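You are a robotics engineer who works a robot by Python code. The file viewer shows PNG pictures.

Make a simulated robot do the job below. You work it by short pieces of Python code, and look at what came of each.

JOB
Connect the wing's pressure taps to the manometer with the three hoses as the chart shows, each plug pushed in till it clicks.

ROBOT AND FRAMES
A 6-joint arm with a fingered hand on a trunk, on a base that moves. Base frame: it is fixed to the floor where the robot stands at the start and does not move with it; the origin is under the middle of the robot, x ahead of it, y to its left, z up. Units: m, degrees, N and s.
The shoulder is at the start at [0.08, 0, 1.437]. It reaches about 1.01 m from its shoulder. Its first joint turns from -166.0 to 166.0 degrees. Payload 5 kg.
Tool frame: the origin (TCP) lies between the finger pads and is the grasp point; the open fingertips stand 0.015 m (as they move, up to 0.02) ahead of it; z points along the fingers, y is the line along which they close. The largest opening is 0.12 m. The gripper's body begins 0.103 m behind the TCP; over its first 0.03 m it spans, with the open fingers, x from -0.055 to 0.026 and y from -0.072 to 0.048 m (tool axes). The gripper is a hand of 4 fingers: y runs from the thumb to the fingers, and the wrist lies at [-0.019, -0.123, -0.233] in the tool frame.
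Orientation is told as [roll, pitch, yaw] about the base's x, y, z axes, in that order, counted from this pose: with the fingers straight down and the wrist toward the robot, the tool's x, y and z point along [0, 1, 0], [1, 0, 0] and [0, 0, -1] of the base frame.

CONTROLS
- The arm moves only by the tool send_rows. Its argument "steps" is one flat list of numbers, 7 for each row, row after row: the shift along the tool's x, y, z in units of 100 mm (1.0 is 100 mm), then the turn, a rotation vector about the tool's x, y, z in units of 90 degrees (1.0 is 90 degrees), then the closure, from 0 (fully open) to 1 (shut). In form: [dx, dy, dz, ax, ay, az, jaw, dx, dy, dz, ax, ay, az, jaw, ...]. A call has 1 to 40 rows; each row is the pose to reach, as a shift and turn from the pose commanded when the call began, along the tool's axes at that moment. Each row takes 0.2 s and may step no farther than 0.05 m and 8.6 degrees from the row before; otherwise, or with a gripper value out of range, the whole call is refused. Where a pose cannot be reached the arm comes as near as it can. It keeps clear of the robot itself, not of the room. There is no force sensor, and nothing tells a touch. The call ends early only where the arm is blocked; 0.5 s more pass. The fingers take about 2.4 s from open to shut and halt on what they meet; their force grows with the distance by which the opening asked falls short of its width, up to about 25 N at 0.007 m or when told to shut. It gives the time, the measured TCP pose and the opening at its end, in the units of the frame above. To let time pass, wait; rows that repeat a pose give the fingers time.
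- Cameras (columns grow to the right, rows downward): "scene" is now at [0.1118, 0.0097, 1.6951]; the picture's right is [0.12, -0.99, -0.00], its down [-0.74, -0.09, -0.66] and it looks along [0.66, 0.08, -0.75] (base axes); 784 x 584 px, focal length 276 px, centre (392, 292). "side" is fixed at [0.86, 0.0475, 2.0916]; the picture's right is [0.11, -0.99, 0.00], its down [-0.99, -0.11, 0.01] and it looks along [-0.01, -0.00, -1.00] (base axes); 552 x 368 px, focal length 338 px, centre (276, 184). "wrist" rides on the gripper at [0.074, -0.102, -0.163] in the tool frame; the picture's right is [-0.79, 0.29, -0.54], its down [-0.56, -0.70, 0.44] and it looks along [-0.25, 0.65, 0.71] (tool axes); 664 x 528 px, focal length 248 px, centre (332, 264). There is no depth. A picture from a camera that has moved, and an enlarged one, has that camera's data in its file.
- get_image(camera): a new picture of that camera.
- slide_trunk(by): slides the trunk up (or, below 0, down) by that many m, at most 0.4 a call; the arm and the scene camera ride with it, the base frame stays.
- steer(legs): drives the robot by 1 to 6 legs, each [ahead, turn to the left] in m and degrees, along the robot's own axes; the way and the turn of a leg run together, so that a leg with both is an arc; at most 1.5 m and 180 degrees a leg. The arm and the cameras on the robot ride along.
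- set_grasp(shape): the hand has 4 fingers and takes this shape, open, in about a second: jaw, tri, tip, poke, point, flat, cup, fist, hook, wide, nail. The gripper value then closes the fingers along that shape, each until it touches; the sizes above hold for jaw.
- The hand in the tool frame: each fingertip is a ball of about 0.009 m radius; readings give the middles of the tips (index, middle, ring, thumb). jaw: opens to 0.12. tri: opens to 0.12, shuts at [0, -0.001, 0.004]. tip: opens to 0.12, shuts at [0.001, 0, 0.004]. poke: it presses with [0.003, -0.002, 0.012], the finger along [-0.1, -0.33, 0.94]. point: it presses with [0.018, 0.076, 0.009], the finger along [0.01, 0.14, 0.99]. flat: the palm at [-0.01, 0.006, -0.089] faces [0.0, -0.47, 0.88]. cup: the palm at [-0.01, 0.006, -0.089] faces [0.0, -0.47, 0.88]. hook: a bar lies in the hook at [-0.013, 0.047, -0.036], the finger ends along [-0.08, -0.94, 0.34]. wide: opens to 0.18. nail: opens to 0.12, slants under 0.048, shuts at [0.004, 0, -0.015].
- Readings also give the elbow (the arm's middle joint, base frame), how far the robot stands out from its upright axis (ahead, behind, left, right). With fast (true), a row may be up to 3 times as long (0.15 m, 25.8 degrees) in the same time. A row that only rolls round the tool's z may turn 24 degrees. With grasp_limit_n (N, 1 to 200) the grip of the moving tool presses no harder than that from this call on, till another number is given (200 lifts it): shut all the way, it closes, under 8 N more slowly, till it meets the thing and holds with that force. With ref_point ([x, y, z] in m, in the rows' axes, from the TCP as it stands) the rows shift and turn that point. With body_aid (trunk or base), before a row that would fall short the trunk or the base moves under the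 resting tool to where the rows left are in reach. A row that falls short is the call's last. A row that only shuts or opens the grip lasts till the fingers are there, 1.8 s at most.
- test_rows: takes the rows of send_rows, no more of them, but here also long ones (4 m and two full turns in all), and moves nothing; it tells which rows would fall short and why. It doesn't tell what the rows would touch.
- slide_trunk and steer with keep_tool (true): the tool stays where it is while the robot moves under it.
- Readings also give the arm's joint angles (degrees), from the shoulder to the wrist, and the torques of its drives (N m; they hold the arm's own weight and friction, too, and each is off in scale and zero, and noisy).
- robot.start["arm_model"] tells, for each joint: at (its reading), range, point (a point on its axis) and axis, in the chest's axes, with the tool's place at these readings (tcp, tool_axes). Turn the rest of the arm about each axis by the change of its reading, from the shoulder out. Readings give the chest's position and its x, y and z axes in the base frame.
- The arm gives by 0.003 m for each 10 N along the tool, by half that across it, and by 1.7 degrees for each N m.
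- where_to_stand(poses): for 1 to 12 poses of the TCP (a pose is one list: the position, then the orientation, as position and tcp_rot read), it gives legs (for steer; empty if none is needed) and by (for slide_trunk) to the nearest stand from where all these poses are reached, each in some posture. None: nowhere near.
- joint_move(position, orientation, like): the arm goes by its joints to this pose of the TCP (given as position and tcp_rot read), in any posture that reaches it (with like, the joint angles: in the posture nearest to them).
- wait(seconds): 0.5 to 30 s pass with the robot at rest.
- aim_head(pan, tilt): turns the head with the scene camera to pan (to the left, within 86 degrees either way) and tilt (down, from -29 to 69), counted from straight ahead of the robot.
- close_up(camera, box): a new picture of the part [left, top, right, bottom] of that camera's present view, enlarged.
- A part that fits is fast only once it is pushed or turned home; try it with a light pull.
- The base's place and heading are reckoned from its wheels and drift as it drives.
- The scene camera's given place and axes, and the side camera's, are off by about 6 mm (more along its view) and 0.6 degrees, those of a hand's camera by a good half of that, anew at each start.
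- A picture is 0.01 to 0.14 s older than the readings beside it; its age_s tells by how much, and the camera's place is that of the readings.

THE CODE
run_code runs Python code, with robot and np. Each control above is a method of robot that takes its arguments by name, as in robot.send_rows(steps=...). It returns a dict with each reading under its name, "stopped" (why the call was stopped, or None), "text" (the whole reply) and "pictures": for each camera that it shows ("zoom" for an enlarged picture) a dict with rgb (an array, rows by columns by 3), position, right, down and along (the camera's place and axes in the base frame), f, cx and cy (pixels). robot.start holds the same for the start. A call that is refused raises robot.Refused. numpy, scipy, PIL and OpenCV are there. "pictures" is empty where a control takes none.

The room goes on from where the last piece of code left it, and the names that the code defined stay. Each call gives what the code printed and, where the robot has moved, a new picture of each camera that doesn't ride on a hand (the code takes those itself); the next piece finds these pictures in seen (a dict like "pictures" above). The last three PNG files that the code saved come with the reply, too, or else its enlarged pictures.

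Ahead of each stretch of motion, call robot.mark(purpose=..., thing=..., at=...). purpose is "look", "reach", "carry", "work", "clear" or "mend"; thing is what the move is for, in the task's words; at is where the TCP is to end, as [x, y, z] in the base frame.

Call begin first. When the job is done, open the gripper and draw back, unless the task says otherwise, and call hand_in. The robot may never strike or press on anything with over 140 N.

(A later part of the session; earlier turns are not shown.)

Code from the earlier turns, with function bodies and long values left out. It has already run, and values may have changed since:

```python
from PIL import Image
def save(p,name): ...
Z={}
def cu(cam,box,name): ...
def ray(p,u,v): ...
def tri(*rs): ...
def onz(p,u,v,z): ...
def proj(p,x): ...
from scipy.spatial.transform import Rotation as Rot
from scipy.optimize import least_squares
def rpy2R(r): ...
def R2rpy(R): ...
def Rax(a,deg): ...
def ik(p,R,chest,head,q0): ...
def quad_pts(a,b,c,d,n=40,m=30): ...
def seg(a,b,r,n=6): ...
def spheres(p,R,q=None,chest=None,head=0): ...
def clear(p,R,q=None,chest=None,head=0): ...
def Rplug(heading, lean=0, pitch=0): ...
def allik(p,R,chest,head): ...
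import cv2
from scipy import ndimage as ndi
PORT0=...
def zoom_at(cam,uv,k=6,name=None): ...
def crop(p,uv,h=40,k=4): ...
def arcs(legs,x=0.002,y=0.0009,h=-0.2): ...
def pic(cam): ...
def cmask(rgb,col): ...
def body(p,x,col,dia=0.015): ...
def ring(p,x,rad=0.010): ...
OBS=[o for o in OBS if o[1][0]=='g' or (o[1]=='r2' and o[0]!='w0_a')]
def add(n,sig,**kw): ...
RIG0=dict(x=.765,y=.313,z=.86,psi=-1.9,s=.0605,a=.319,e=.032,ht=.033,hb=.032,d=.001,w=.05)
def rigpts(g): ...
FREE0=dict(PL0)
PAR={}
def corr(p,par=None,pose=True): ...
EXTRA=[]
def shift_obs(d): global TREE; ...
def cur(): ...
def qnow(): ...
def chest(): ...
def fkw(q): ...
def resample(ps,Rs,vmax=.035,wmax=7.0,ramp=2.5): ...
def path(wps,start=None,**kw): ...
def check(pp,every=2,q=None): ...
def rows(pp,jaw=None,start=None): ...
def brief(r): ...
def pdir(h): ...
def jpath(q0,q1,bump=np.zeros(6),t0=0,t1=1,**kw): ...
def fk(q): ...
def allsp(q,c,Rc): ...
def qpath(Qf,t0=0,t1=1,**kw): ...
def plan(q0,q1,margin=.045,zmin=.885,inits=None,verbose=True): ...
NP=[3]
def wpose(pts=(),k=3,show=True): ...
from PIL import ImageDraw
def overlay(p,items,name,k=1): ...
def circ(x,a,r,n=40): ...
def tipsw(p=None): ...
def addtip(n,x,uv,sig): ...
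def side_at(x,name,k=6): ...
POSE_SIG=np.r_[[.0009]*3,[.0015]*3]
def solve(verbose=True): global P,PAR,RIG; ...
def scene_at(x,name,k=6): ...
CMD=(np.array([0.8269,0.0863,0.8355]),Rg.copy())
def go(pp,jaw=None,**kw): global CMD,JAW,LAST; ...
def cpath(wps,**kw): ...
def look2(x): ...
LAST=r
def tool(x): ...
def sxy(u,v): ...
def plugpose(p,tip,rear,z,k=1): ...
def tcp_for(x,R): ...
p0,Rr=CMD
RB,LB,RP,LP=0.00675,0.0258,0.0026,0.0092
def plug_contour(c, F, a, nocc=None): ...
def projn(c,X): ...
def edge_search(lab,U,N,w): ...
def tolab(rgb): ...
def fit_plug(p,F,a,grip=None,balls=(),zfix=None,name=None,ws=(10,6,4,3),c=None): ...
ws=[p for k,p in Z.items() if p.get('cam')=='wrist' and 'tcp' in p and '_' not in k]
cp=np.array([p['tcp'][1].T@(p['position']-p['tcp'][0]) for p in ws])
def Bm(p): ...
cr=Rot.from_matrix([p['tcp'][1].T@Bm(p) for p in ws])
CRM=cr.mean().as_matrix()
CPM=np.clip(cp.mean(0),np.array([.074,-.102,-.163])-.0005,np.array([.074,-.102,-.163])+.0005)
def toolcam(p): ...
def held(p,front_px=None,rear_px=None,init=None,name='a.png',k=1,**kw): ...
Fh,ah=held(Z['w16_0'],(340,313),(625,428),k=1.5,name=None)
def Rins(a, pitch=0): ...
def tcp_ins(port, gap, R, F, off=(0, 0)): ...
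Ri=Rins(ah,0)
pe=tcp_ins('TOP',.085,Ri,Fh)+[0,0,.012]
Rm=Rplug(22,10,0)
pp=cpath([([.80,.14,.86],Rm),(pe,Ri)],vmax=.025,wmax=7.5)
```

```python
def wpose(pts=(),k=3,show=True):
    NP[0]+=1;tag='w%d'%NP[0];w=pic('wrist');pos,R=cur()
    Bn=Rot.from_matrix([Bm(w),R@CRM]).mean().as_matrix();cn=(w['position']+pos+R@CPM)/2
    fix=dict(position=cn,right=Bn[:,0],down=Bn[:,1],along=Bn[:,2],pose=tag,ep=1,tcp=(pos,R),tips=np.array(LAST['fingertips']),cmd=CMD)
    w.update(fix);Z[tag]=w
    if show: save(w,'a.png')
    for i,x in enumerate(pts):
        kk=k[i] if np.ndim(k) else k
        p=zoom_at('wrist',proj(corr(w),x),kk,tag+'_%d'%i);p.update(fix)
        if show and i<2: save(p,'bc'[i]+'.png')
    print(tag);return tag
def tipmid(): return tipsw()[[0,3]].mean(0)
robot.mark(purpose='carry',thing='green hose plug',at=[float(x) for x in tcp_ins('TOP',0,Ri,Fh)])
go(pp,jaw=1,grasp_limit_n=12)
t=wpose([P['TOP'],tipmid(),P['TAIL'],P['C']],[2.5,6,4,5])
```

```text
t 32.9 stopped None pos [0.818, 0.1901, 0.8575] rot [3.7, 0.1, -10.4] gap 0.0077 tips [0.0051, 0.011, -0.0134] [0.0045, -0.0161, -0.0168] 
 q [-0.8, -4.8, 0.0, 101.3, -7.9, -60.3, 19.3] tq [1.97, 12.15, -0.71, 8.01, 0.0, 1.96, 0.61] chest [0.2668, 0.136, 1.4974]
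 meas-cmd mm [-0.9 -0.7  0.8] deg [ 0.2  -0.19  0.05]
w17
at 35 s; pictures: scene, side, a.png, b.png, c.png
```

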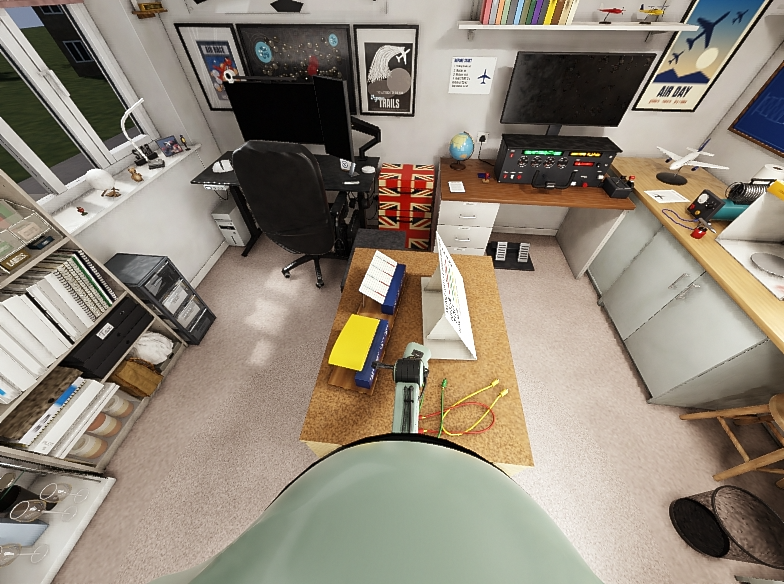

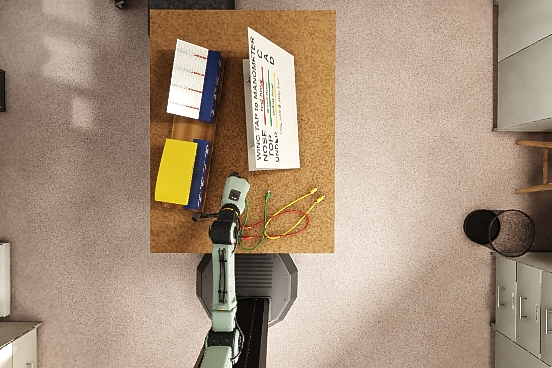

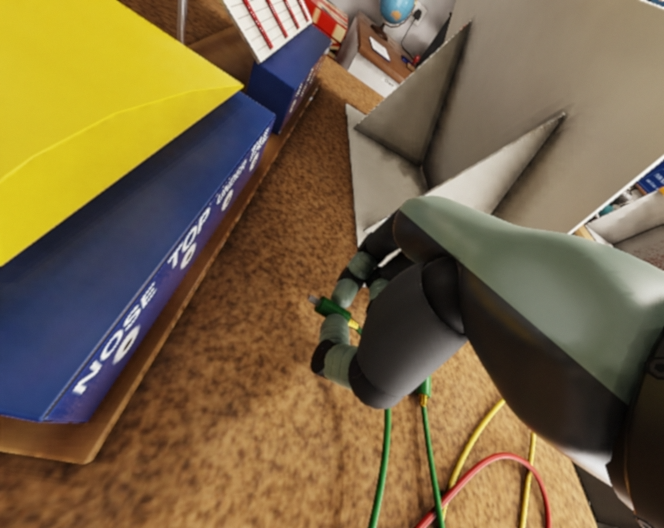

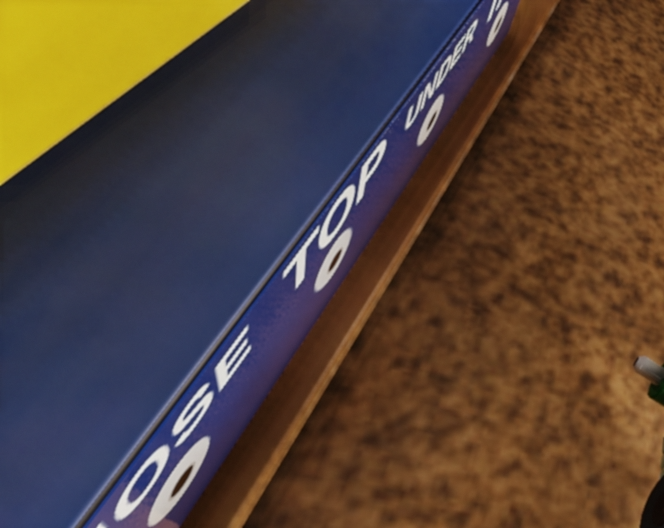

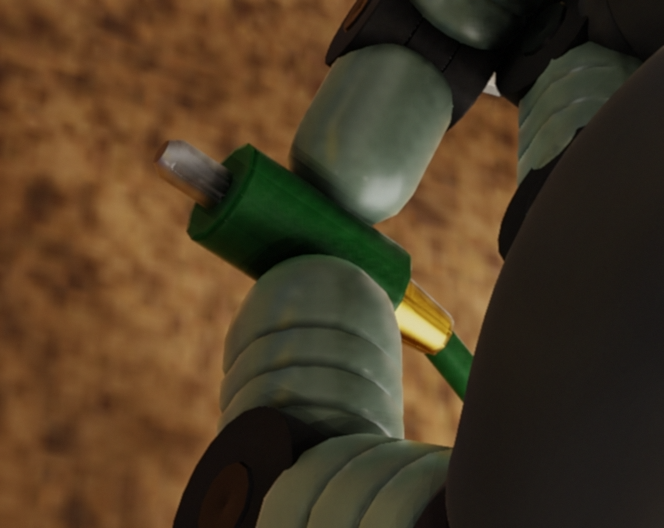

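```python
Fh,ah=held(Z['w17_1'],(221,192),(402,286),name='a.png')
for n in ['w17_0','w17_2','w17_3']:
    for k in PORT0:
        c=corr(Z[n]);b=ring(c,P[k],0.007)
        if b: print(n,k,proj(c,P[k]).round(1),b[1].round(1),b[2].round(1),b[3])
def rig_items():
    it=[('line',circ(P[k],P['n'],.010),'red') for k in PORT0]+[('pt',P[k],'red') for k in PORT0]
    for b in 'WM':
        for e in [('NRt','FRt'),('NRb','FRb'),('NRt','NRb'),('FRt','FRb'),('NRt','NLt'),('FRt','FLt'),('NRb','NLb'),('NLt','NLb')]: it.append(('line',[P[b+e[0]],P[b+e[1]]],'lime'))
    return it
overlay(Z['w17_2'],rig_items(),'b.png',2);overlay(Z['w17'],rig_items(),'c.png',2)
```

```text
F [ 0.0215 -0.002  -0.0145] axis [ 0.9969 -0.0355 -0.0698] lean -4.0 yaw -2.0 rms 0.73 50 mid [ 0.0048 -0.0016 -0.0151] grip behind front 0.0166 off [-0.0001 -0.0002 -0.0018]
w17_0 NOSE [178.1 484.6] [178.7 481.4] [182.1 481.3] 1764
w17_0 TOP [331.9 264.1] [333.1 259.9] [335.  260.5] 829
w17_0 UNDER [429.3 124.6] [430.7 119.7] [431.9 120.8] 451
w17_0 TAIL [496.5  28.3] [497.6  23.4] [498.   24.8] 284
w17_2 UNDER [224.6 418. ] [226.5 410.6] [228.3 412.5] 1120
w17_2 TAIL [332.1 263.9] [333.5 256.7] [334.7 258.1] 676
w17_3 C [332.1 264. ] [319.  243.4] [318.  246.4] 346
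at 35 s; pictures: a.png, b.png, c.png
```

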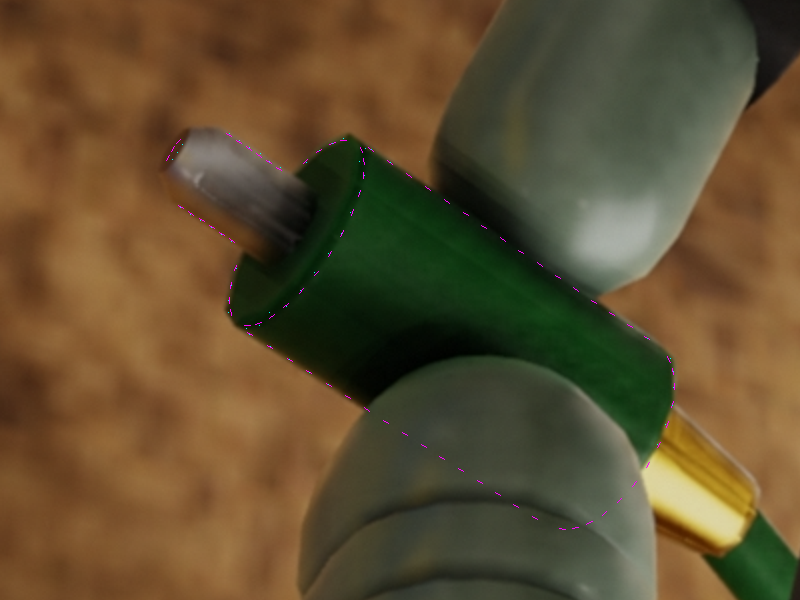

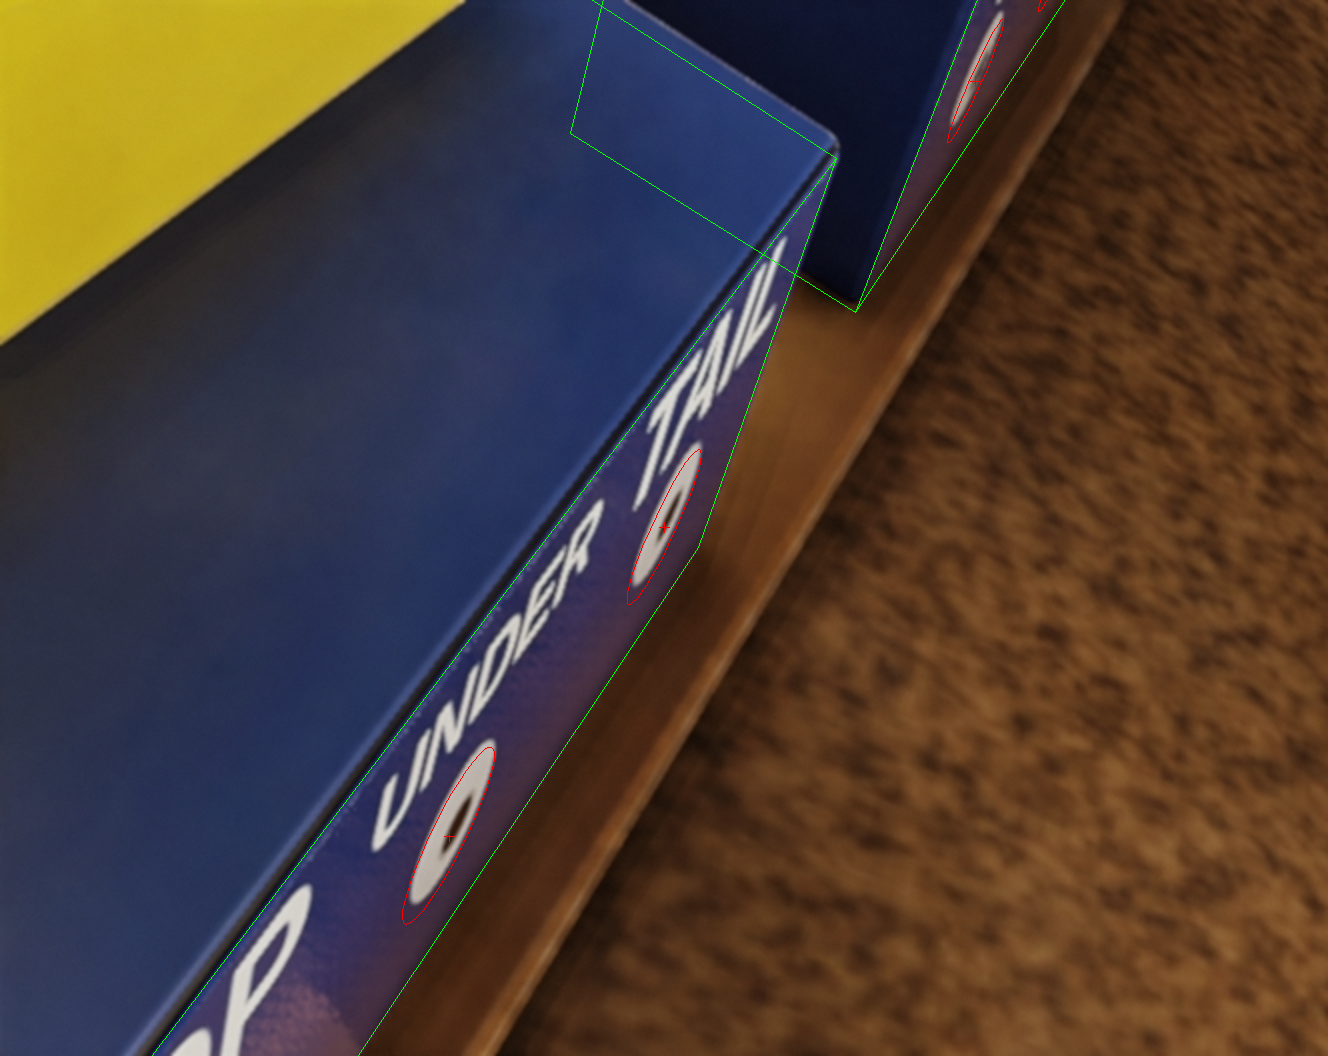

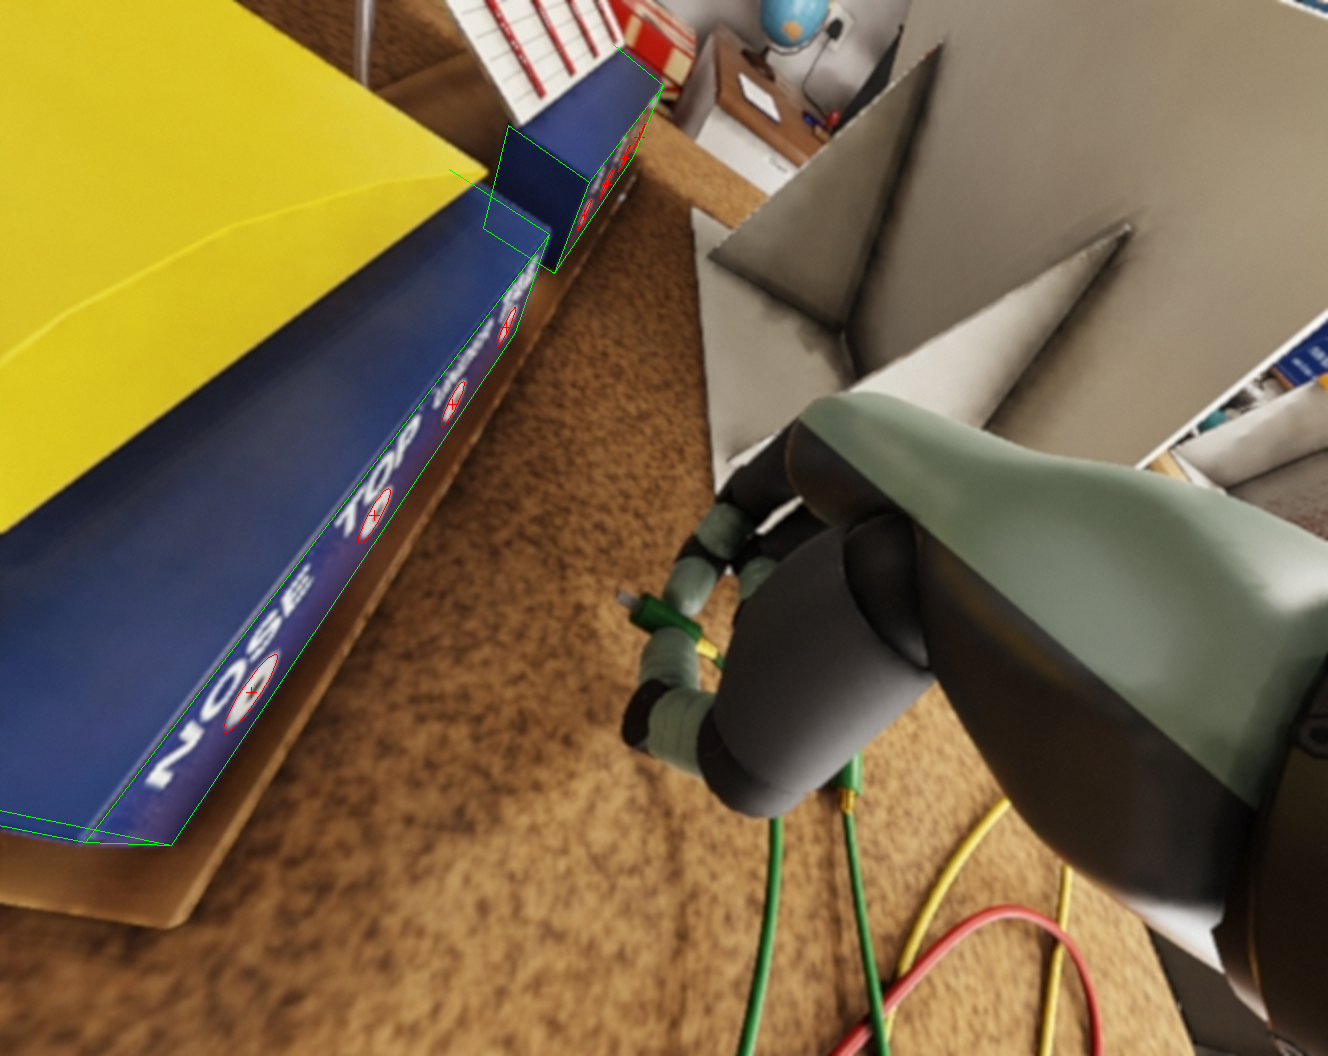

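```python
add('w17_0',1,NOSE=(179.5,480.4),TOP=(333.5,259.6),UNDER=(430.7,119.7),TAIL=(497.6,23.4));add('w17_2',1,UNDER=(226.5,410.6),TAIL=(333.5,256.7));add('w17_2',2,A=(487.5,34.5),WFRt=(420,72),MNRb=(428,153))
add('w17',1,WNRt=(43,421.5),WNRb=(86,423),MFRt=(331,41),MNRt=(294,89.5),cb=(360,250))
OBS[:]=[o for o in OBS if not(o[0]=='w17' and o[1]=='cb')]
sd=solve()
print(P['TOP'],P['g1'])
Ri=Rins(ah,0);print(R2rpy(Ri))
pe=tcp_ins('TOP',.016,Ri,Fh);print(pe)
pp=cpath([(pe,Ri)],vmax=.02,wmax=3);check(pp,3)
```

```text
rms 0.44 rig {'x': 0.7626, 'y': 0.3069, 'z': 0.8619, 'psi': -2.0506, 's': 0.0602, 'a': 0.3209, 'e': 0.034, 'ht': 0.0332, 'hb': 0.0269, 'd': 0.0006, 'w': 0.0484} sd [0.0008 0.0008 0.0016 0.1672]
cam_scene [0.0006 0.0031 0.0035 0.0025 0.0007 0.0049] [0.0029 0.0024 0.0027 0.0022 0.003  0.0028]
cam_side [ 0.0046  0.0011 -0.0112 -0.0027  0.0033  0.0011] [0.0067 0.0058 0.0037 0.0046 0.0053 0.0029]
cam_wrist [-0.0013 -0.0032  0.0009  0.0005  0.002  -0.0021] [0.0006 0.0008 0.0014 0.0019 0.0019 0.0024]
odo [-0.0021  0.0012 -0.0034] [0.0017 0.0019 0.0017]
[0.8227 0.3047 0.8619] [0.8312 0.0839 0.83  ]
[-4.0011 -0.071  -4.0838]
[0.8222 0.257  0.849 ]
0 [0.819 0.195 0.856] [  3.   0. -10.] [ -1.  -4. 101.  -9. -61.  20.] 
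3 [0.821 0.242 0.851] [-2. -0. -6.] [-11.  -2.  98. -16. -62.  24.]  w:0.062(hand31) b:0.04(hand6)
5 [0.822 0.257 0.849] [-4. -0. -4.] [-13.  -1.  97. -19. -63.  25.]  w:0.043(hand31) b:0.025(hand6)
at 35 s; pictures: none, as the robot has not moved
```

```python
EXTRA.append(lambda par,Pp:np.array([(Pp['g1'][2]-0.828)/.001]))
sd=solve()
Fh,ah=held(Z['w17_1'],init=(Fh,ah),name=None)
F15,a15=held(Z['w15_0'],(322,305),(612,410),k=1.5,name=None);pos,R=Z['w15']['tcp'];print('on table',pos+R@F15,R@a15,P['g1'][2])
Ri=Rins(ah,0);pe=tcp_ins('TOP',.016,Ri,Fh);print(pe,R2rpy(Ri))
pp=cpath([(pe,Ri)],vmax=.02,wmax=3)
go(pp,jaw=1)
t=wpose([tipmid()+P['n']*.012,P['WFRt'],P['WNRt']],[6,4,3],show=False)
Fh,ah=held(Z[t+'_0'],init=(Fh,ah),name='a.png')
overlay(Z[t],rig_items(),'b.png',2);overlay(Z[t+'_1'],rig_items(),'c.png',2)
```

```text
rms 0.44 rig {'x': 0.7625, 'y': 0.3069, 'z': 0.8606, 'psi': -2.0478, 's': 0.0602, 'a': 0.3212, 'e': 0.0341, 'ht': 0.0332, 'hb': 0.027, 'd': 0.0006, 'w': 0.0484} sd [0.0008 0.0008 0.0011 0.1675]
cam_scene [0.0006 0.0035 0.0037 0.0024 0.0008 0.0048] [0.0029 0.0024 0.0027 0.0022 0.003  0.0028]
cam_side [ 0.0041  0.0011 -0.0109 -0.0027  0.0038  0.001 ] [0.0067 0.0058 0.0037 0.0046 0.0053 0.0029]
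cam_wrist [-0.0015 -0.0027  0.0017  0.0004  0.0019 -0.0023] [0.0006 0.0007 0.0012 0.0019 0.002  0.0024]
odo [-0.0024  0.001  -0.0034] [0.0017 0.0019 0.0017]
F [ 0.0213 -0.0021 -0.0138] axis [ 0.9967 -0.0355 -0.0723] lean -4.2 yaw -2.0 rms 0.72 49 mid [ 0.0048 -0.0016 -0.0151] grip behind front 0.0164 off [-0.0002 -0.0001 -0.0025]
F [ 0.0202 -0.0029 -0.0127] axis [ 0.9753 -0.1474  0.1646] lean 9.6 yaw -8.5 rms 0.76 54 mid [ 0.0038 -0.001  -0.0158] grip behind front 0.0168 off [-0.     -0.0005 -0.0003]
on table [0.8538 0.09   0.8292] [ 0.8077 -0.5895  0.0053] 0.8286854050461409
[0.8222 0.2572 0.8484] [-4.1478 -0.0738 -4.0843]
t 37.3 stopped None pos [0.8223, 0.2584, 0.8469] rot [-3.7, 0.1, -4.0] gap 0.0063 tips [0.0051, 0.011, -0.0134] [0.0021, -0.016, -0.0171] 
 q [-13.5, -1.1, 0.0, 96.3, -18.4, -62.8, 25.3] tq [2.3, 14.06, -0.83, 8.11, -0.44, 1.8, 0.46] chest [0.2668, 0.1359, 1.4974]
 meas-cmd mm [ 0.1  1.2 -1.5] deg [0.46 0.14 0.08]
w18
F [ 0.0206 -0.0016 -0.0117] axis [ 0.9962 -0.023  -0.0837] lean -4.8 yaw -1.3 rms 0.71 46 mid [ 0.0036 -0.0015 -0.0152] grip behind front 0.0167 off [-0.0004 -0.0003 -0.0049]
at 37 s; pictures: scene, side, a.png, b.png, c.png
```

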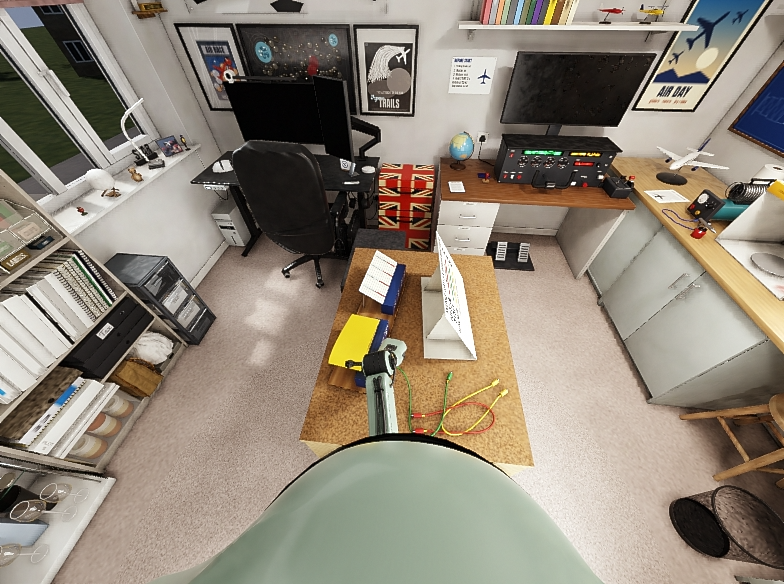

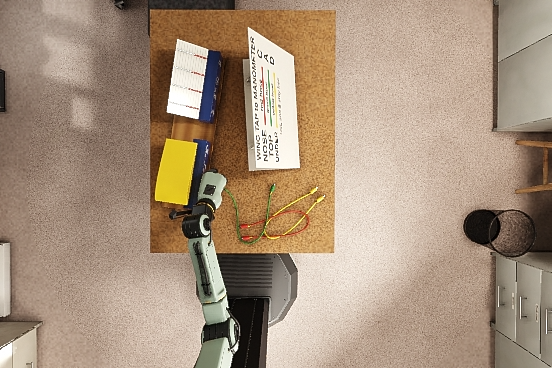

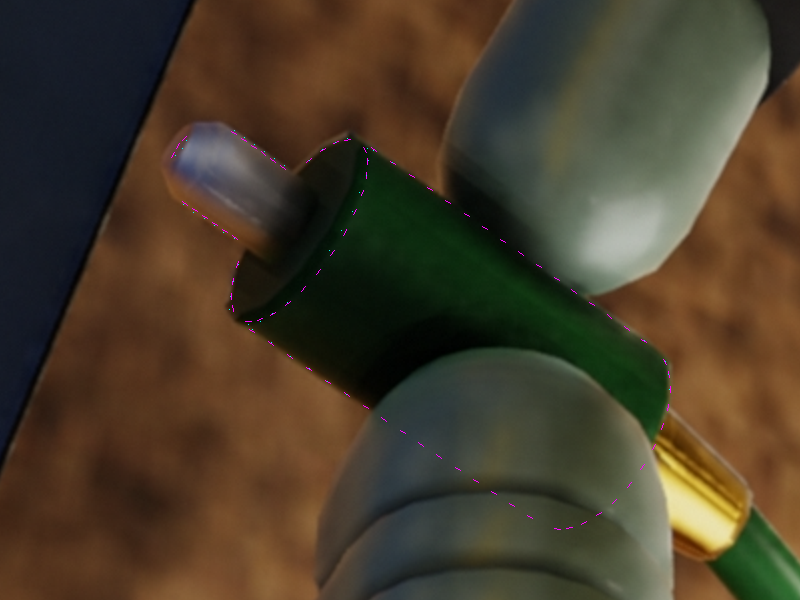

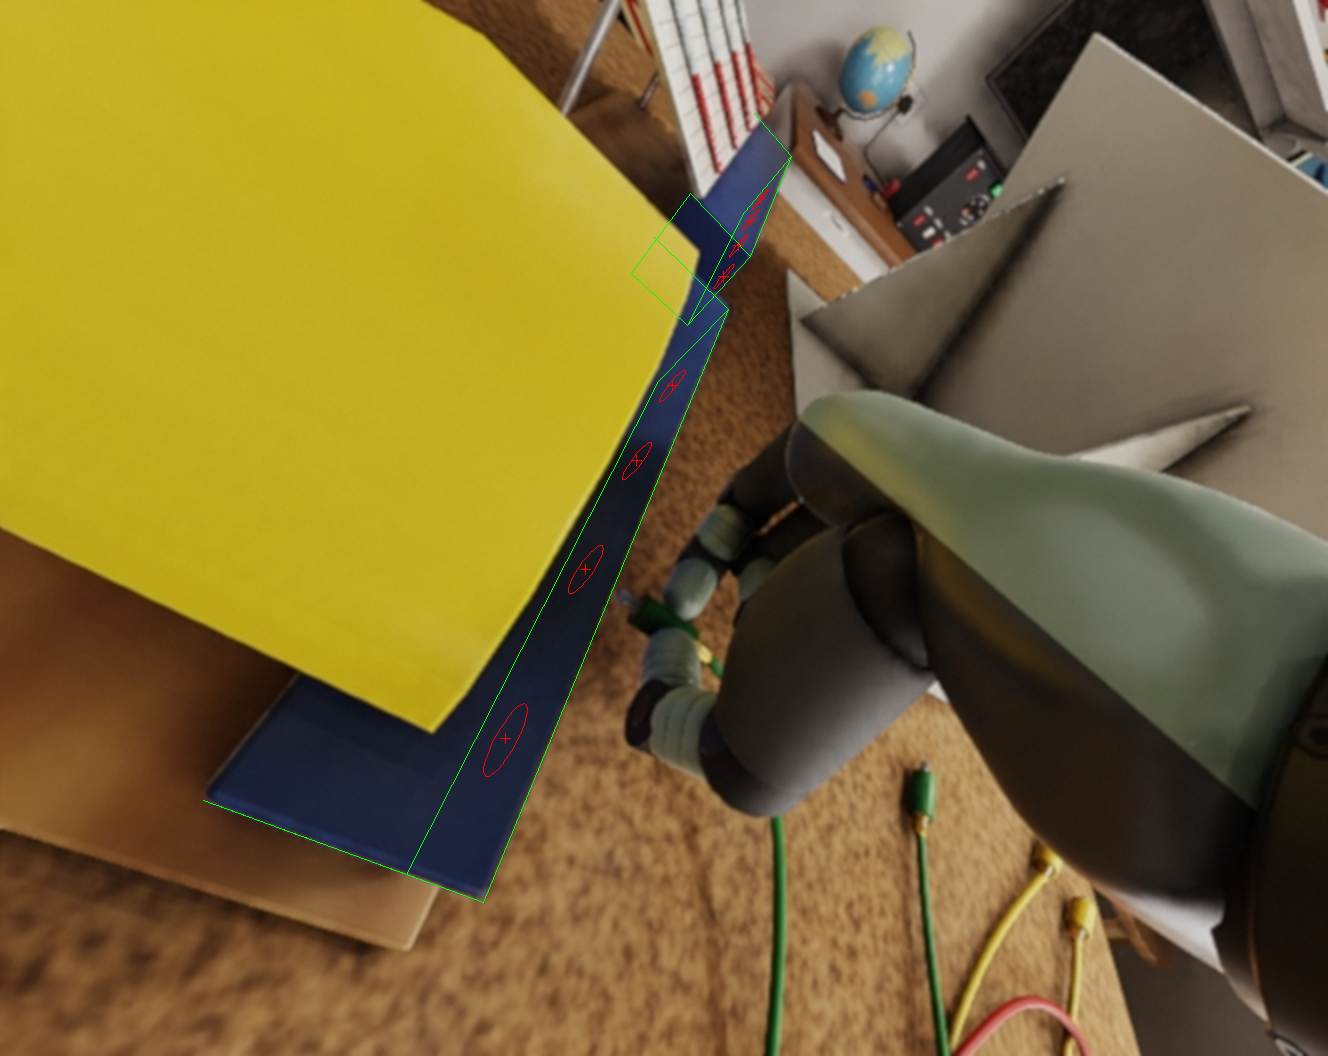

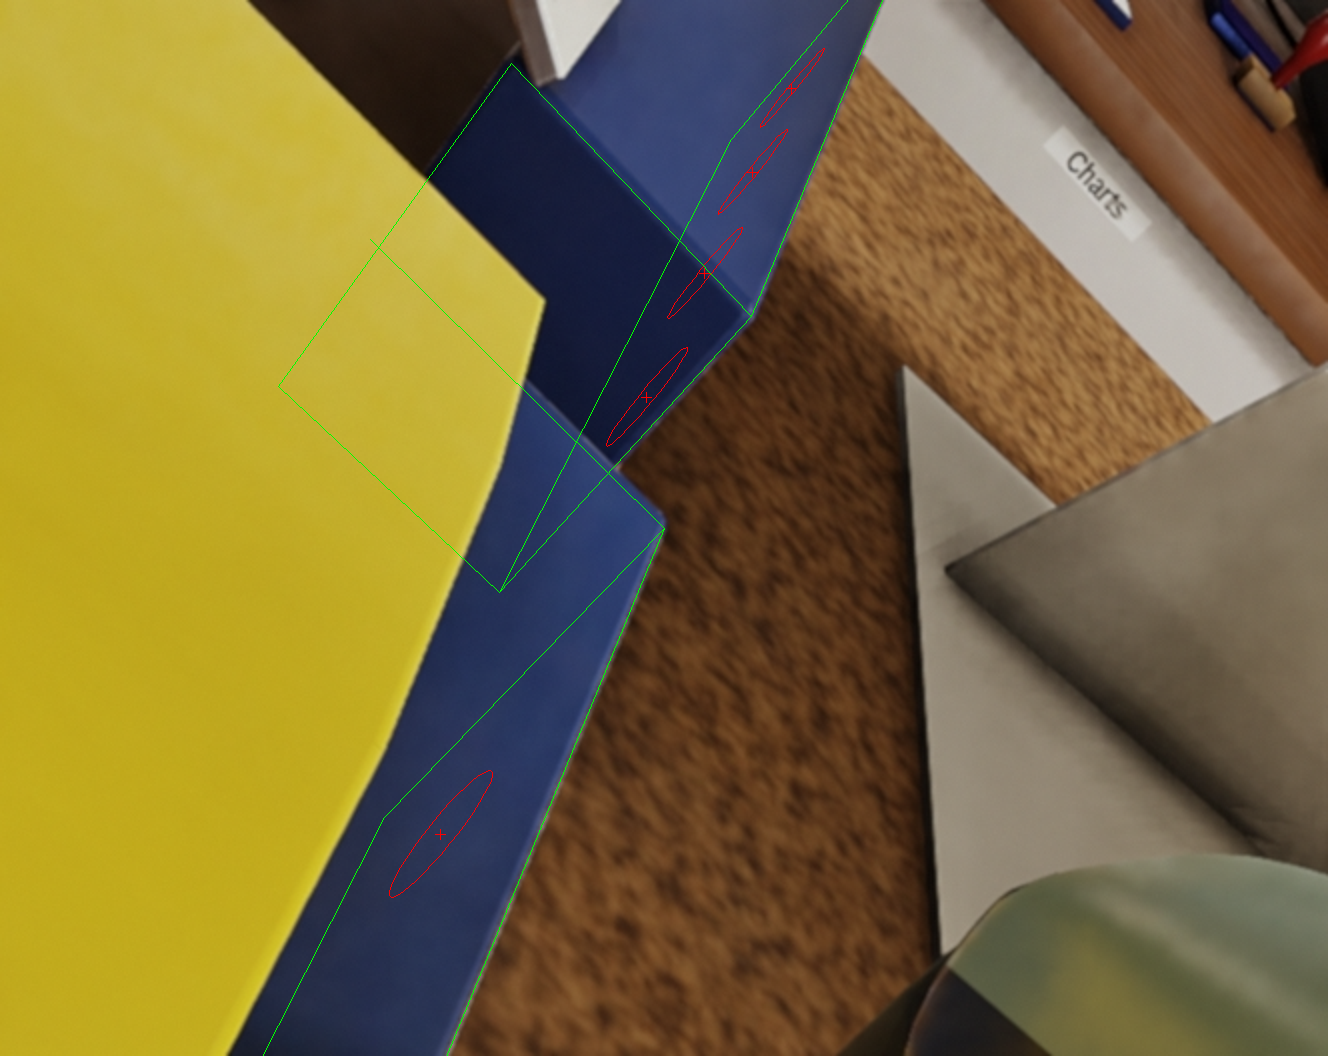

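```python
def canon(p,size=(620,460),f=2400.,ctr=np.array([.012,-.002,-.015]),gain=None):
    c=toolcam(p);d=ctr-c['position'];d/=np.linalg.norm(d);r=-(np.array([1.,0,0])-d*d[0]);r/=np.linalg.norm(r);dn=np.cross(d,r)
    u,v=np.meshgrid(np.arange(size[0])+.5-size[0]/2,np.arange(size[1])+.5-size[1]/2)
    D=d+u[...,None]*r/f+v[...,None]*dn/f;z=D@c['along']
    im=cv2.remap(p['rgb'],(c['cx']+c['f']*(D@c['right'])/z-.5).astype('f4'),(c['cy']+c['f']*(D@c['down'])/z-.5).astype('f4'),cv2.INTER_CUBIC)
    im=(255*(im/255.)**.6).astype('u1')
    for k in range(0,size[0],50): im[::4,k]=255
    for k in range(0,size[1],50): im[k,::4]=255
    return im
Image.fromarray(np.vstack([np.hstack([canon(Z['w15_0']),canon(Z['w16_0'])]),np.hstack([canon(Z['w17_1']),canon(Z['w18_0'])])])).save('a.png')
x=cur()[0]+cur()[1]@(Fh+ah*.005)
p=side_at(x,'t18');Image.fromarray(p['rgb']).resize((1104,736),Image.BICUBIC).save('b.png')
p=scene_at(x,'s18');save(p,'c.png')
```

```text
at 37 s; pictures: a.png, b.png, c.png
```

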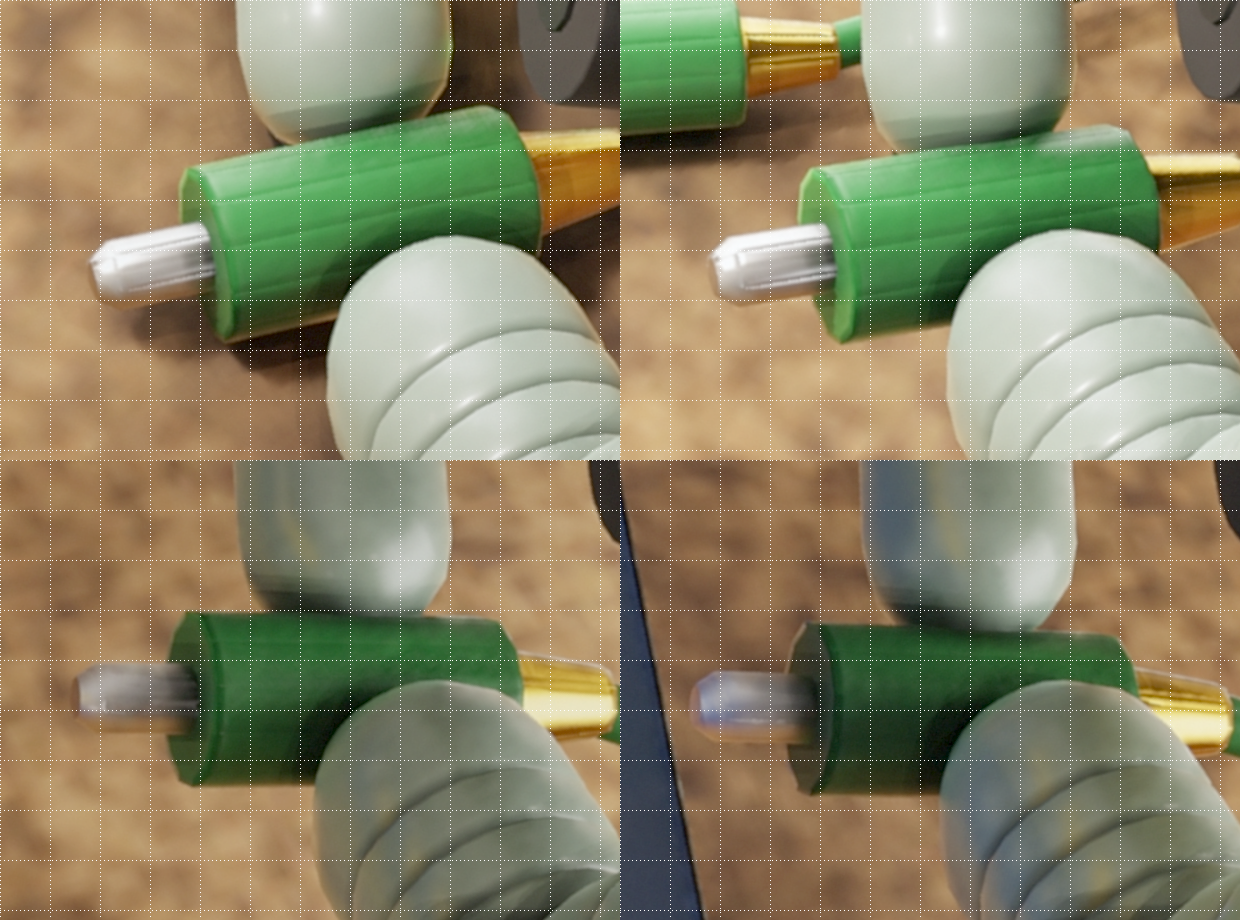

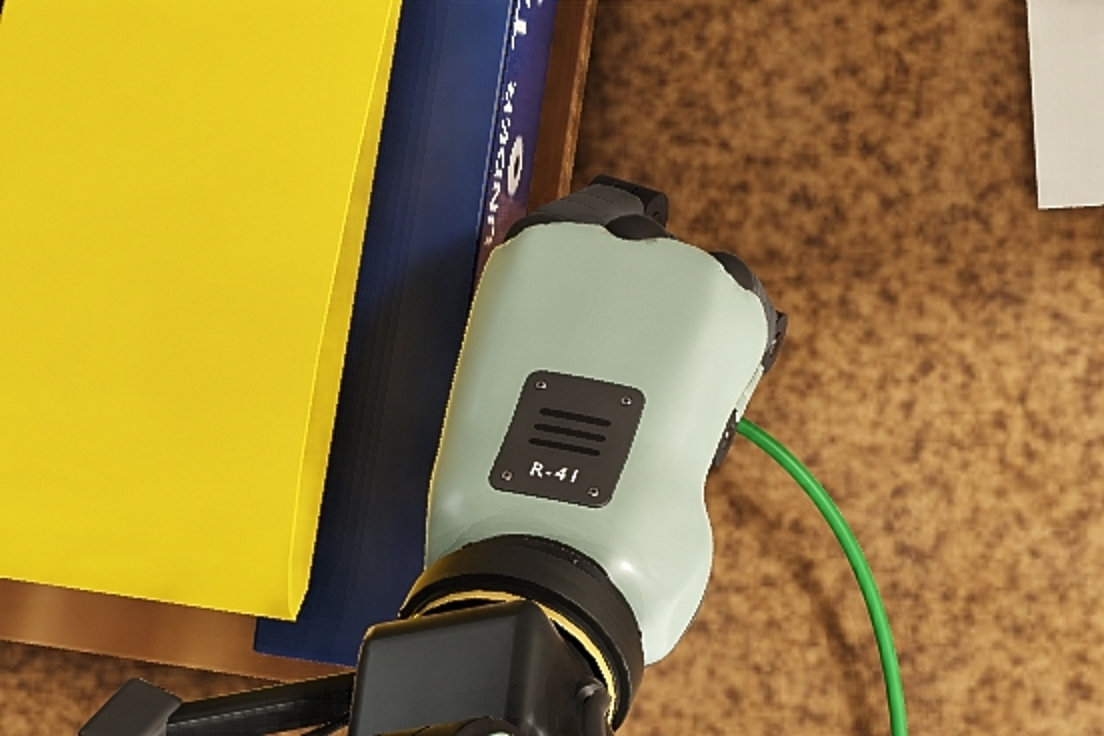

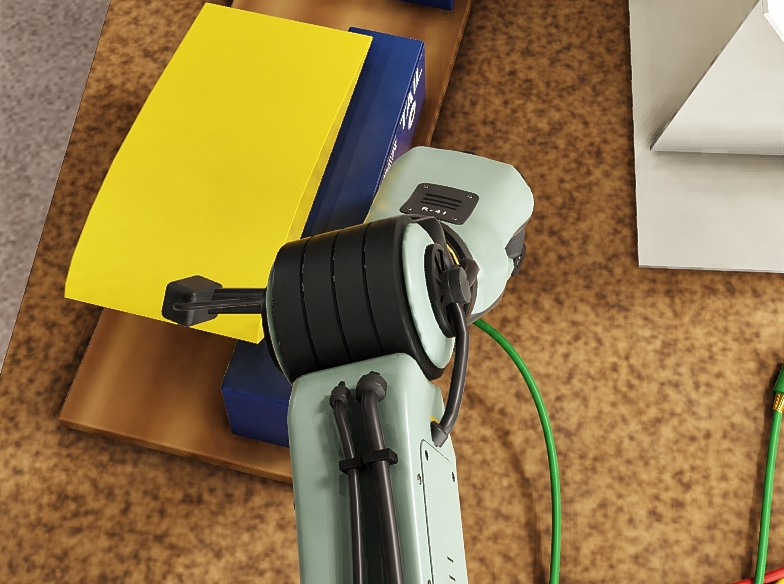

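```python
def tabz(Pp=None): return (Pp or P)['g1'][2]-RB
def warp(p,x0,y0,nx,ny,res,z):
    c=corr(p);X,Y=np.meshgrid(x0+np.arange(nx)*res,y0+np.arange(ny)*res,indexing='ij');W=np.stack([X,Y,np.full_like(X,z)],-1).reshape(-1,3)
    dep=(W-c['position'])@c['along'];U=projn(c,W);H,Wd=p['rgb'].shape[:2];ok=(dep>.05)&(U[:,0]>1)&(U[:,0]<Wd-1)&(U[:,1]>1)&(U[:,1]<H-1)
    im=cv2.remap(p['rgb'],(U[:,0]-.5).reshape(nx,ny).astype('f4'),(U[:,1]-.5).reshape(nx,ny).astype('f4'),cv2.INTER_LINEAR)
    h=cv2.cvtColor(im,cv2.COLOR_RGB2HSV);cork=(h[...,0]>=5)&(h[...,0]<=22)&(h[...,1]>70)&(h[...,2]>18)&ok.reshape(nx,ny)
    g=np.log(im.astype('f4').mean(2)+8);g=ndi.gaussian_filter(g,1.3)-ndi.gaussian_filter(g,7)
    return g.astype('f4'),cork
MATCH=[]
def match(n,maps,box=(.58,1.42,-.2,.33),res=.0006,hw=22,sr=10,maxd=.5,nmax=40):
    x0,y0=box[0],box[2];nx=int((box[1]-x0)/res);ny=int((box[3]-y0)/res);z=tabz()
    a,ma=warp(Z[n],x0,y0,nx,ny,res,z);ca=corr(Z[n]);out={}
    fa=ndi.uniform_filter(ma.astype('f4'),2*hw+9)
    for m in maps:
        b,mb=warp(Z[m],x0,y0,nx,ny,res,z);cb=corr(Z[m]);fb=ndi.uniform_filter(mb.astype('f4'),2*hw+9)
        for i in range(hw+sr,nx-hw-sr,30):
            for j in range(hw+sr,ny-hw-sr,30):
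                if fa[i,j]<.985 or fb[i,j]<.985: continue
                X=np.array([x0+i*res,y0+j*res,z]);dist=np.linalg.norm(X-ca['position'])
                if dist>maxd: continue
                r=cv2.matchTemplate(b[i-hw-sr:i+hw+sr+1,j-hw-sr:j+hw+sr+1],a[i-hw:i+hw+1,j-hw:j+hw+1],cv2.TM_CCOEFF_NORMED)
                k,l=np.unravel_index(r.argmax(),r.shape)
                if r[k,l]<.68 or not(0<k<2*sr and 0<l<2*sr): continue
                dk=.5*(r[k-1,l]-r[k+1,l])/(r[k-1,l]-2*r[k,l]+r[k+1,l]);dl=.5*(r[k,l-1]-r[k,l+1])/(r[k,l-1]-2*r[k,l]+r[k,l+1])
                d=np.array([k+dk-sr,l+dl-sr,0])*res
                if (i,j) not in out or out[i,j][0]<r[k,l]: out[i,j]=(r[k,l],m,proj(ca,X),proj(cb,X+d),d,dist)
    v=list(out.values())
    if len(v)<3: print(n,'no matches');return
    if len(v)>nmax: v=[v[i] for i in np.random.RandomState(0).choice(len(v),nmax,replace=False)]
    MATCH[:]=[x for x in MATCH if x[0]!=n]
    for m in maps:
        w=[x for x in v if x[1]==m]
        if w: MATCH.append((n,m,np.array([x[2] for x in w]),np.array([x[3] for x in w]),np.array([.0002+.0005*x[5] for x in w])))
    D=np.array([x[4] for x in v])*1000;print(n,len(out),'ncc',np.mean([x[0] for x in v]).round(2),'mean',D.mean(0)[:2].round(2),'sd',D.std(0)[:2].round(2))
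def onzn(c,U,z):
    d=c['along']+np.outer((U[:,0]-c['cx'])/c['f'],c['right'])+np.outer((U[:,1]-c['cy'])/c['f'],c['down']);return c['position']+d*((z-c['position'][2])/d[:,2])[:,None]
def match_res(par,Pp):
    if not MATCH: return np.zeros(1)
    C={n:corr(Z[n],par) for n in set([m[0] for m in MATCH]+[m[1] for m in MATCH])};z=tabz(Pp)
    return np.concatenate([((onzn(C[n],A,z)-onzn(C[m],B,z))[:,:2]/s[:,None]).ravel() for n,m,A,B,s in MATCH])
EXTRA.append(match_res)
for nm,x in [('m1',[1.0,.2,.82]),('m2',[1.22,.2,.82]),('m3',[.8,.02,.82])]: side_at(np.array(x),nm,5)
MAPS=['t_hose','t0_p1','t0_p2','m1','m2','m3']
for n in ['w4','w5','w17','w17_0','w17_2','w18','w18_1']: match(n,MAPS)
for n in ['w2_g','w2_y','w2_p','w0_a','w0_b','s_hose','s1_h','s1_p1','s0_ports']: match(n,MAPS,maxd=1.6,nmax=15)
```

```text
w4 133 ncc 0.9 mean [ 0.27 -0.41] sd [0.26 0.29]
w5 111 ncc 0.88 mean [ 0.03 -0.36] sd [0.23 0.22]
w17 153 ncc 0.89 mean [ 0.68 -0.41] sd [0.44 0.88]
w17_0 50 ncc 0.96 mean [ 0.75 -0.51] sd [0.29 0.37]
w17_2 47 ncc 0.96 mean [ 1.47 -0.67] sd [0.26 0.28]
w18 71 ncc 0.86 mean [-0.43 -1.82] sd [0.57 0.7 ]
w18_1 27 ncc 0.96 mean [ 0.18 -1.24] sd [0.07 0.18]
w2_g 17 ncc 0.93 mean [0.   0.45] sd [0.07 0.1 ]
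w2_y 40 ncc 0.99 mean [-0.16  0.06] sd [0.06 0.09]
w2_p 9 ncc 0.89 mean [0.24 0.34] sd [0.06 0.34]
w0_a 121 ncc 0.96 mean [0.96 0.67] sd [0.17 0.09]
w0_b 66 ncc 0.97 mean [0.93 0.18] sd [0.08 0.17]
s_hose 236 ncc 0.97 mean [ 1.16 -0.69] sd [0.11 0.26]
s1_h 150 ncc 0.99 mean [ 0.72 -0.77] sd [0.11 0.21]
s1_p1 149 ncc 0.98 mean [ 0.7  -0.38] sd [0.1  0.15]
s0_ports 177 ncc 0.95 mean [ 1.19 -0.42] sd [0.09 0.25]
at 37 s; pictures: 130_zoom.png, 131_zoom.png, 132_zoom.png
```

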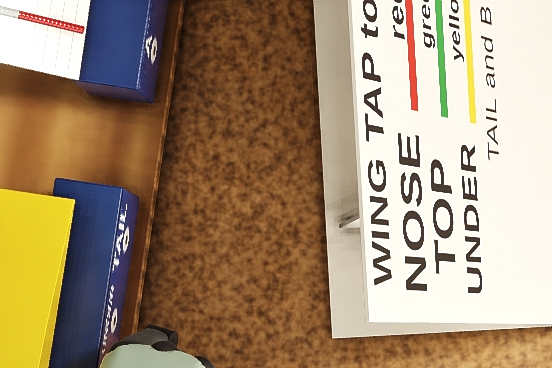

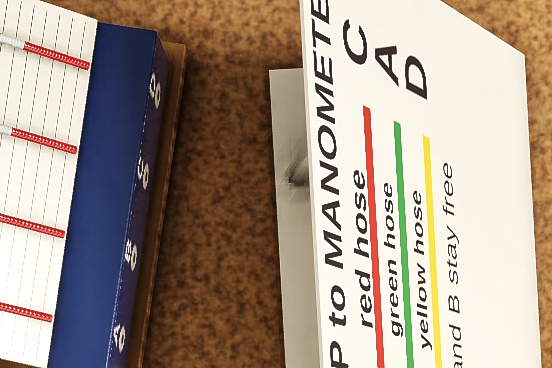

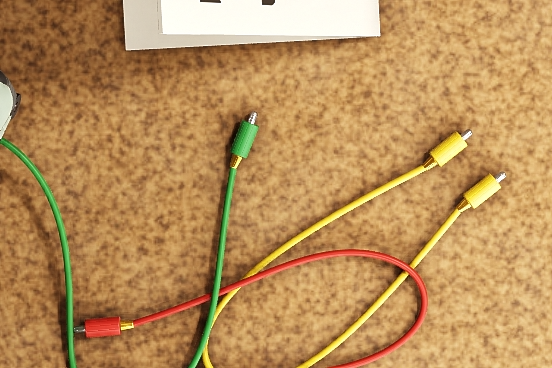

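```python
def solve(verbose=True,only=None):
    global PAR,RIG,P
    pri={'cam_scene':np.r_[.005,.005,.008,[.008]*3],'cam_side':np.r_[.01,.01,.012,[.008]*3],'cam_wrist':np.r_[.003,.003,.004,[.005]*3],'odo':np.array([.01,.01,.015])}
    names=set(o[0] for o in OBS)|set(m[0] for m in MATCH)
    for n in names:
        if Z[n]['cam']!='side': pri['pose_'+Z[n]['pose']]=POSE_SIG
    init={k:PAR.get(k,np.zeros(len(v))) for k,v in pri.items()}
    init['rig']=PAR['rig']
    for k,v in FREE0.items(): init['pt_'+k]=PAR.get('pt_'+k,np.array(v,float))
    keys=[k for k in init if only is None or k in only];sz=[len(init[k]) for k in keys];ix=np.r_[0,np.cumsum(sz)]
    un=lambda x:{**init,**{k:x[ix[i]:ix[i+1]] for i,k in enumerate(keys)}}
    def pts(par):
        Pp=rigpts(dict(zip(RIG0,par['rig'])));Pp.update({k:par['pt_'+k] for k in FREE0});return Pp
    def f(x):
        par=un(x);Pp=pts(par);C={n:corr(Z[n],par) for n in set(o[0] for o in OBS)}
        r=[(proj(C[n],Pp[k])-uv)/s for n,k,uv,s in OBS]
        r+=[par[k]/v for k,v in pri.items()]
        r.append([(par['rig'][9]-.001)/.001])
        for e in EXTRA: r.append(e(par,Pp))
        return np.concatenate(r)
    s=least_squares(f,np.concatenate([init[k] for k in keys]),loss='soft_l1',f_scale=1.5,x_scale='jac',max_nfev=12)
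    PAR=un(s.x);RIG=dict(zip(RIG0,PAR['rig']));P=pts(PAR)
    sdv=np.sqrt(np.diag(np.linalg.pinv(s.jac.T@s.jac)));sd={k:sdv[ix[i]:ix[i+1]] for i,k in enumerate(keys)}
    if verbose and only is None:
        print('rms',np.sqrt(np.mean(s.fun**2)).round(2),'rig',{k:round(float(v),4) for k,v in RIG.items()},'sd',sd['rig'][:4],'table',round(tabz(),4))
        for k in ['cam_scene','cam_side','cam_wrist','odo']: print(k,PAR[k],sd[k])
        for i,o in enumerate(OBS):
            if np.abs(s.fun[2*i:2*i+2]).max()>2.5: print('  big',o[0],o[1],(s.fun[2*i:2*i+2]*o[3]).round(1))
    return sd
import time;t0=time.time();sd=solve();print(time.time()-t0)
for k in PAR:
    if k.startswith('pose'): print(k,(PAR[k]*1000).round(1))
print('match rms',match_res(PAR,P).std())
def tool2world(p):
    # tool pose implied by the registered wrist camera
    c=corr(p);k=toolcam(p);R=Bm(c)@Bm(k).T;return c['position']-R@k['position'],R
def report(p,port,F,a):
    pos,R=tool2world(p);tip=pos+R@(F+a*LP);d=tip-P[port];aw=R@a
    print(port,'pin tip: along row %.1f up %.1f gap %.1f mm; axis yaw %.1f pitch %.1f'%(d@P['u']*1e3,d[2]*1e3,-d@P['n']*1e3,np.degrees(np.arcsin(-aw@P['u'])),np.degrees(np.arcsin(aw[2]))),' tool-cmd',((pos-p['cmd'][0])*1e3).round(1))
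    return d,aw
F15,a15=held(Z['w15_0'],(322,305),(612,410),k=1.5,name=None)
F17,a17=held(Z['w17_1'],init=(Fh,ah),name=None)
Fh,ah=held(Z['w18_0'],init=(Fh,ah),name=None);report(Z['w18'],'TOP',Fh,ah)
```

```text
rms 0.52 rig {'x': 0.7625, 'y': 0.3067, 'z': 0.8613, 'psi': -2.1026, 's': 0.0602, 'a': 0.3209, 'e': 0.0341, 'ht': 0.0332, 'hb': 0.027, 'd': 0.0006, 'w': 0.0483} sd [0.0006 0.0006 0.0008 0.1086] table 0.8215
cam_scene [0.0002 0.0024 0.0034 0.0018 0.0015 0.0047] [0.0019 0.0016 0.002  0.0015 0.002  0.0019]
cam_side [ 0.0018  0.0012 -0.0103 -0.0026  0.0055  0.0017] [0.0031 0.0028 0.0024 0.0022 0.0025 0.0018]
cam_wrist [-0.0011 -0.0029  0.0014 -0.0008  0.0009 -0.0017] [0.0004 0.0005 0.0009 0.001  0.0011 0.0015]
odo [-0.0027  0.001  -0.0033] [0.0013 0.0016 0.0014]
  big w2_g g2 [ 2.5 -0.4]
6.905404090881348
pose_w6 [ 0.2  0.  -0.3  0.2 -0.2  0.1]
pose_s0 [ 0.1 -0.1 -0.1 -0.1 -0.1 -0.1]
pose_w5 [-0.3  0.1 -0.3 -0.8 -0.1  0.5]
pose_w2 [ 0.4 -0.2 -0.1  0.2  0.1  0.3]
pose_w4 [ 0.5 -0.3  0.5 -0.2  0.3  0.5]
pose_w0 [-0.1  0.2 -0.3 -0.5 -0.7 -0. ]
pose_w17 [-0.2 -0.1 -0.2 -0.1  0.4 -1.2]
pose_s1 [-0.1  0.1  0.   0.2  0.1 -0.1]
pose_w18 [-0.7 -0.2  0.6 -0.3  1.  -0.8]
match rms 0.5104860926738244
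F [ 0.0201 -0.0031 -0.013 ] axis [ 0.9755 -0.1463  0.1642] lean 9.6 yaw -8.4 rms 0.74 54 mid [ 0.0038 -0.001  -0.0158] grip behind front 0.0167 off [-0.0001 -0.0004  0.    ]
F [ 0.0212 -0.0022 -0.0142] axis [ 0.9966 -0.0354 -0.0745] lean -4.3 yaw -2.0 rms 0.73 48 mid [ 0.0048 -0.0016 -0.0151] grip behind front 0.0163 off [-0.0002  0.0001 -0.0021]
F [ 0.0205 -0.0018 -0.012 ] axis [ 0.9961 -0.0239 -0.085 ] lean -4.9 yaw -1.4 rms 0.68 46 mid [ 0.0036 -0.0015 -0.0152] grip behind front 0.0166 off [-0.0004 -0.0001 -0.0046]
TOP pin tip: along row -0.5 up -2.9 gap 16.8 mm; axis yaw -0.6 pitch 1.1  tool-cmd [-0.9 -0.1 -0.8]
at 37 s; pictures: none, as the robot has not moved
```

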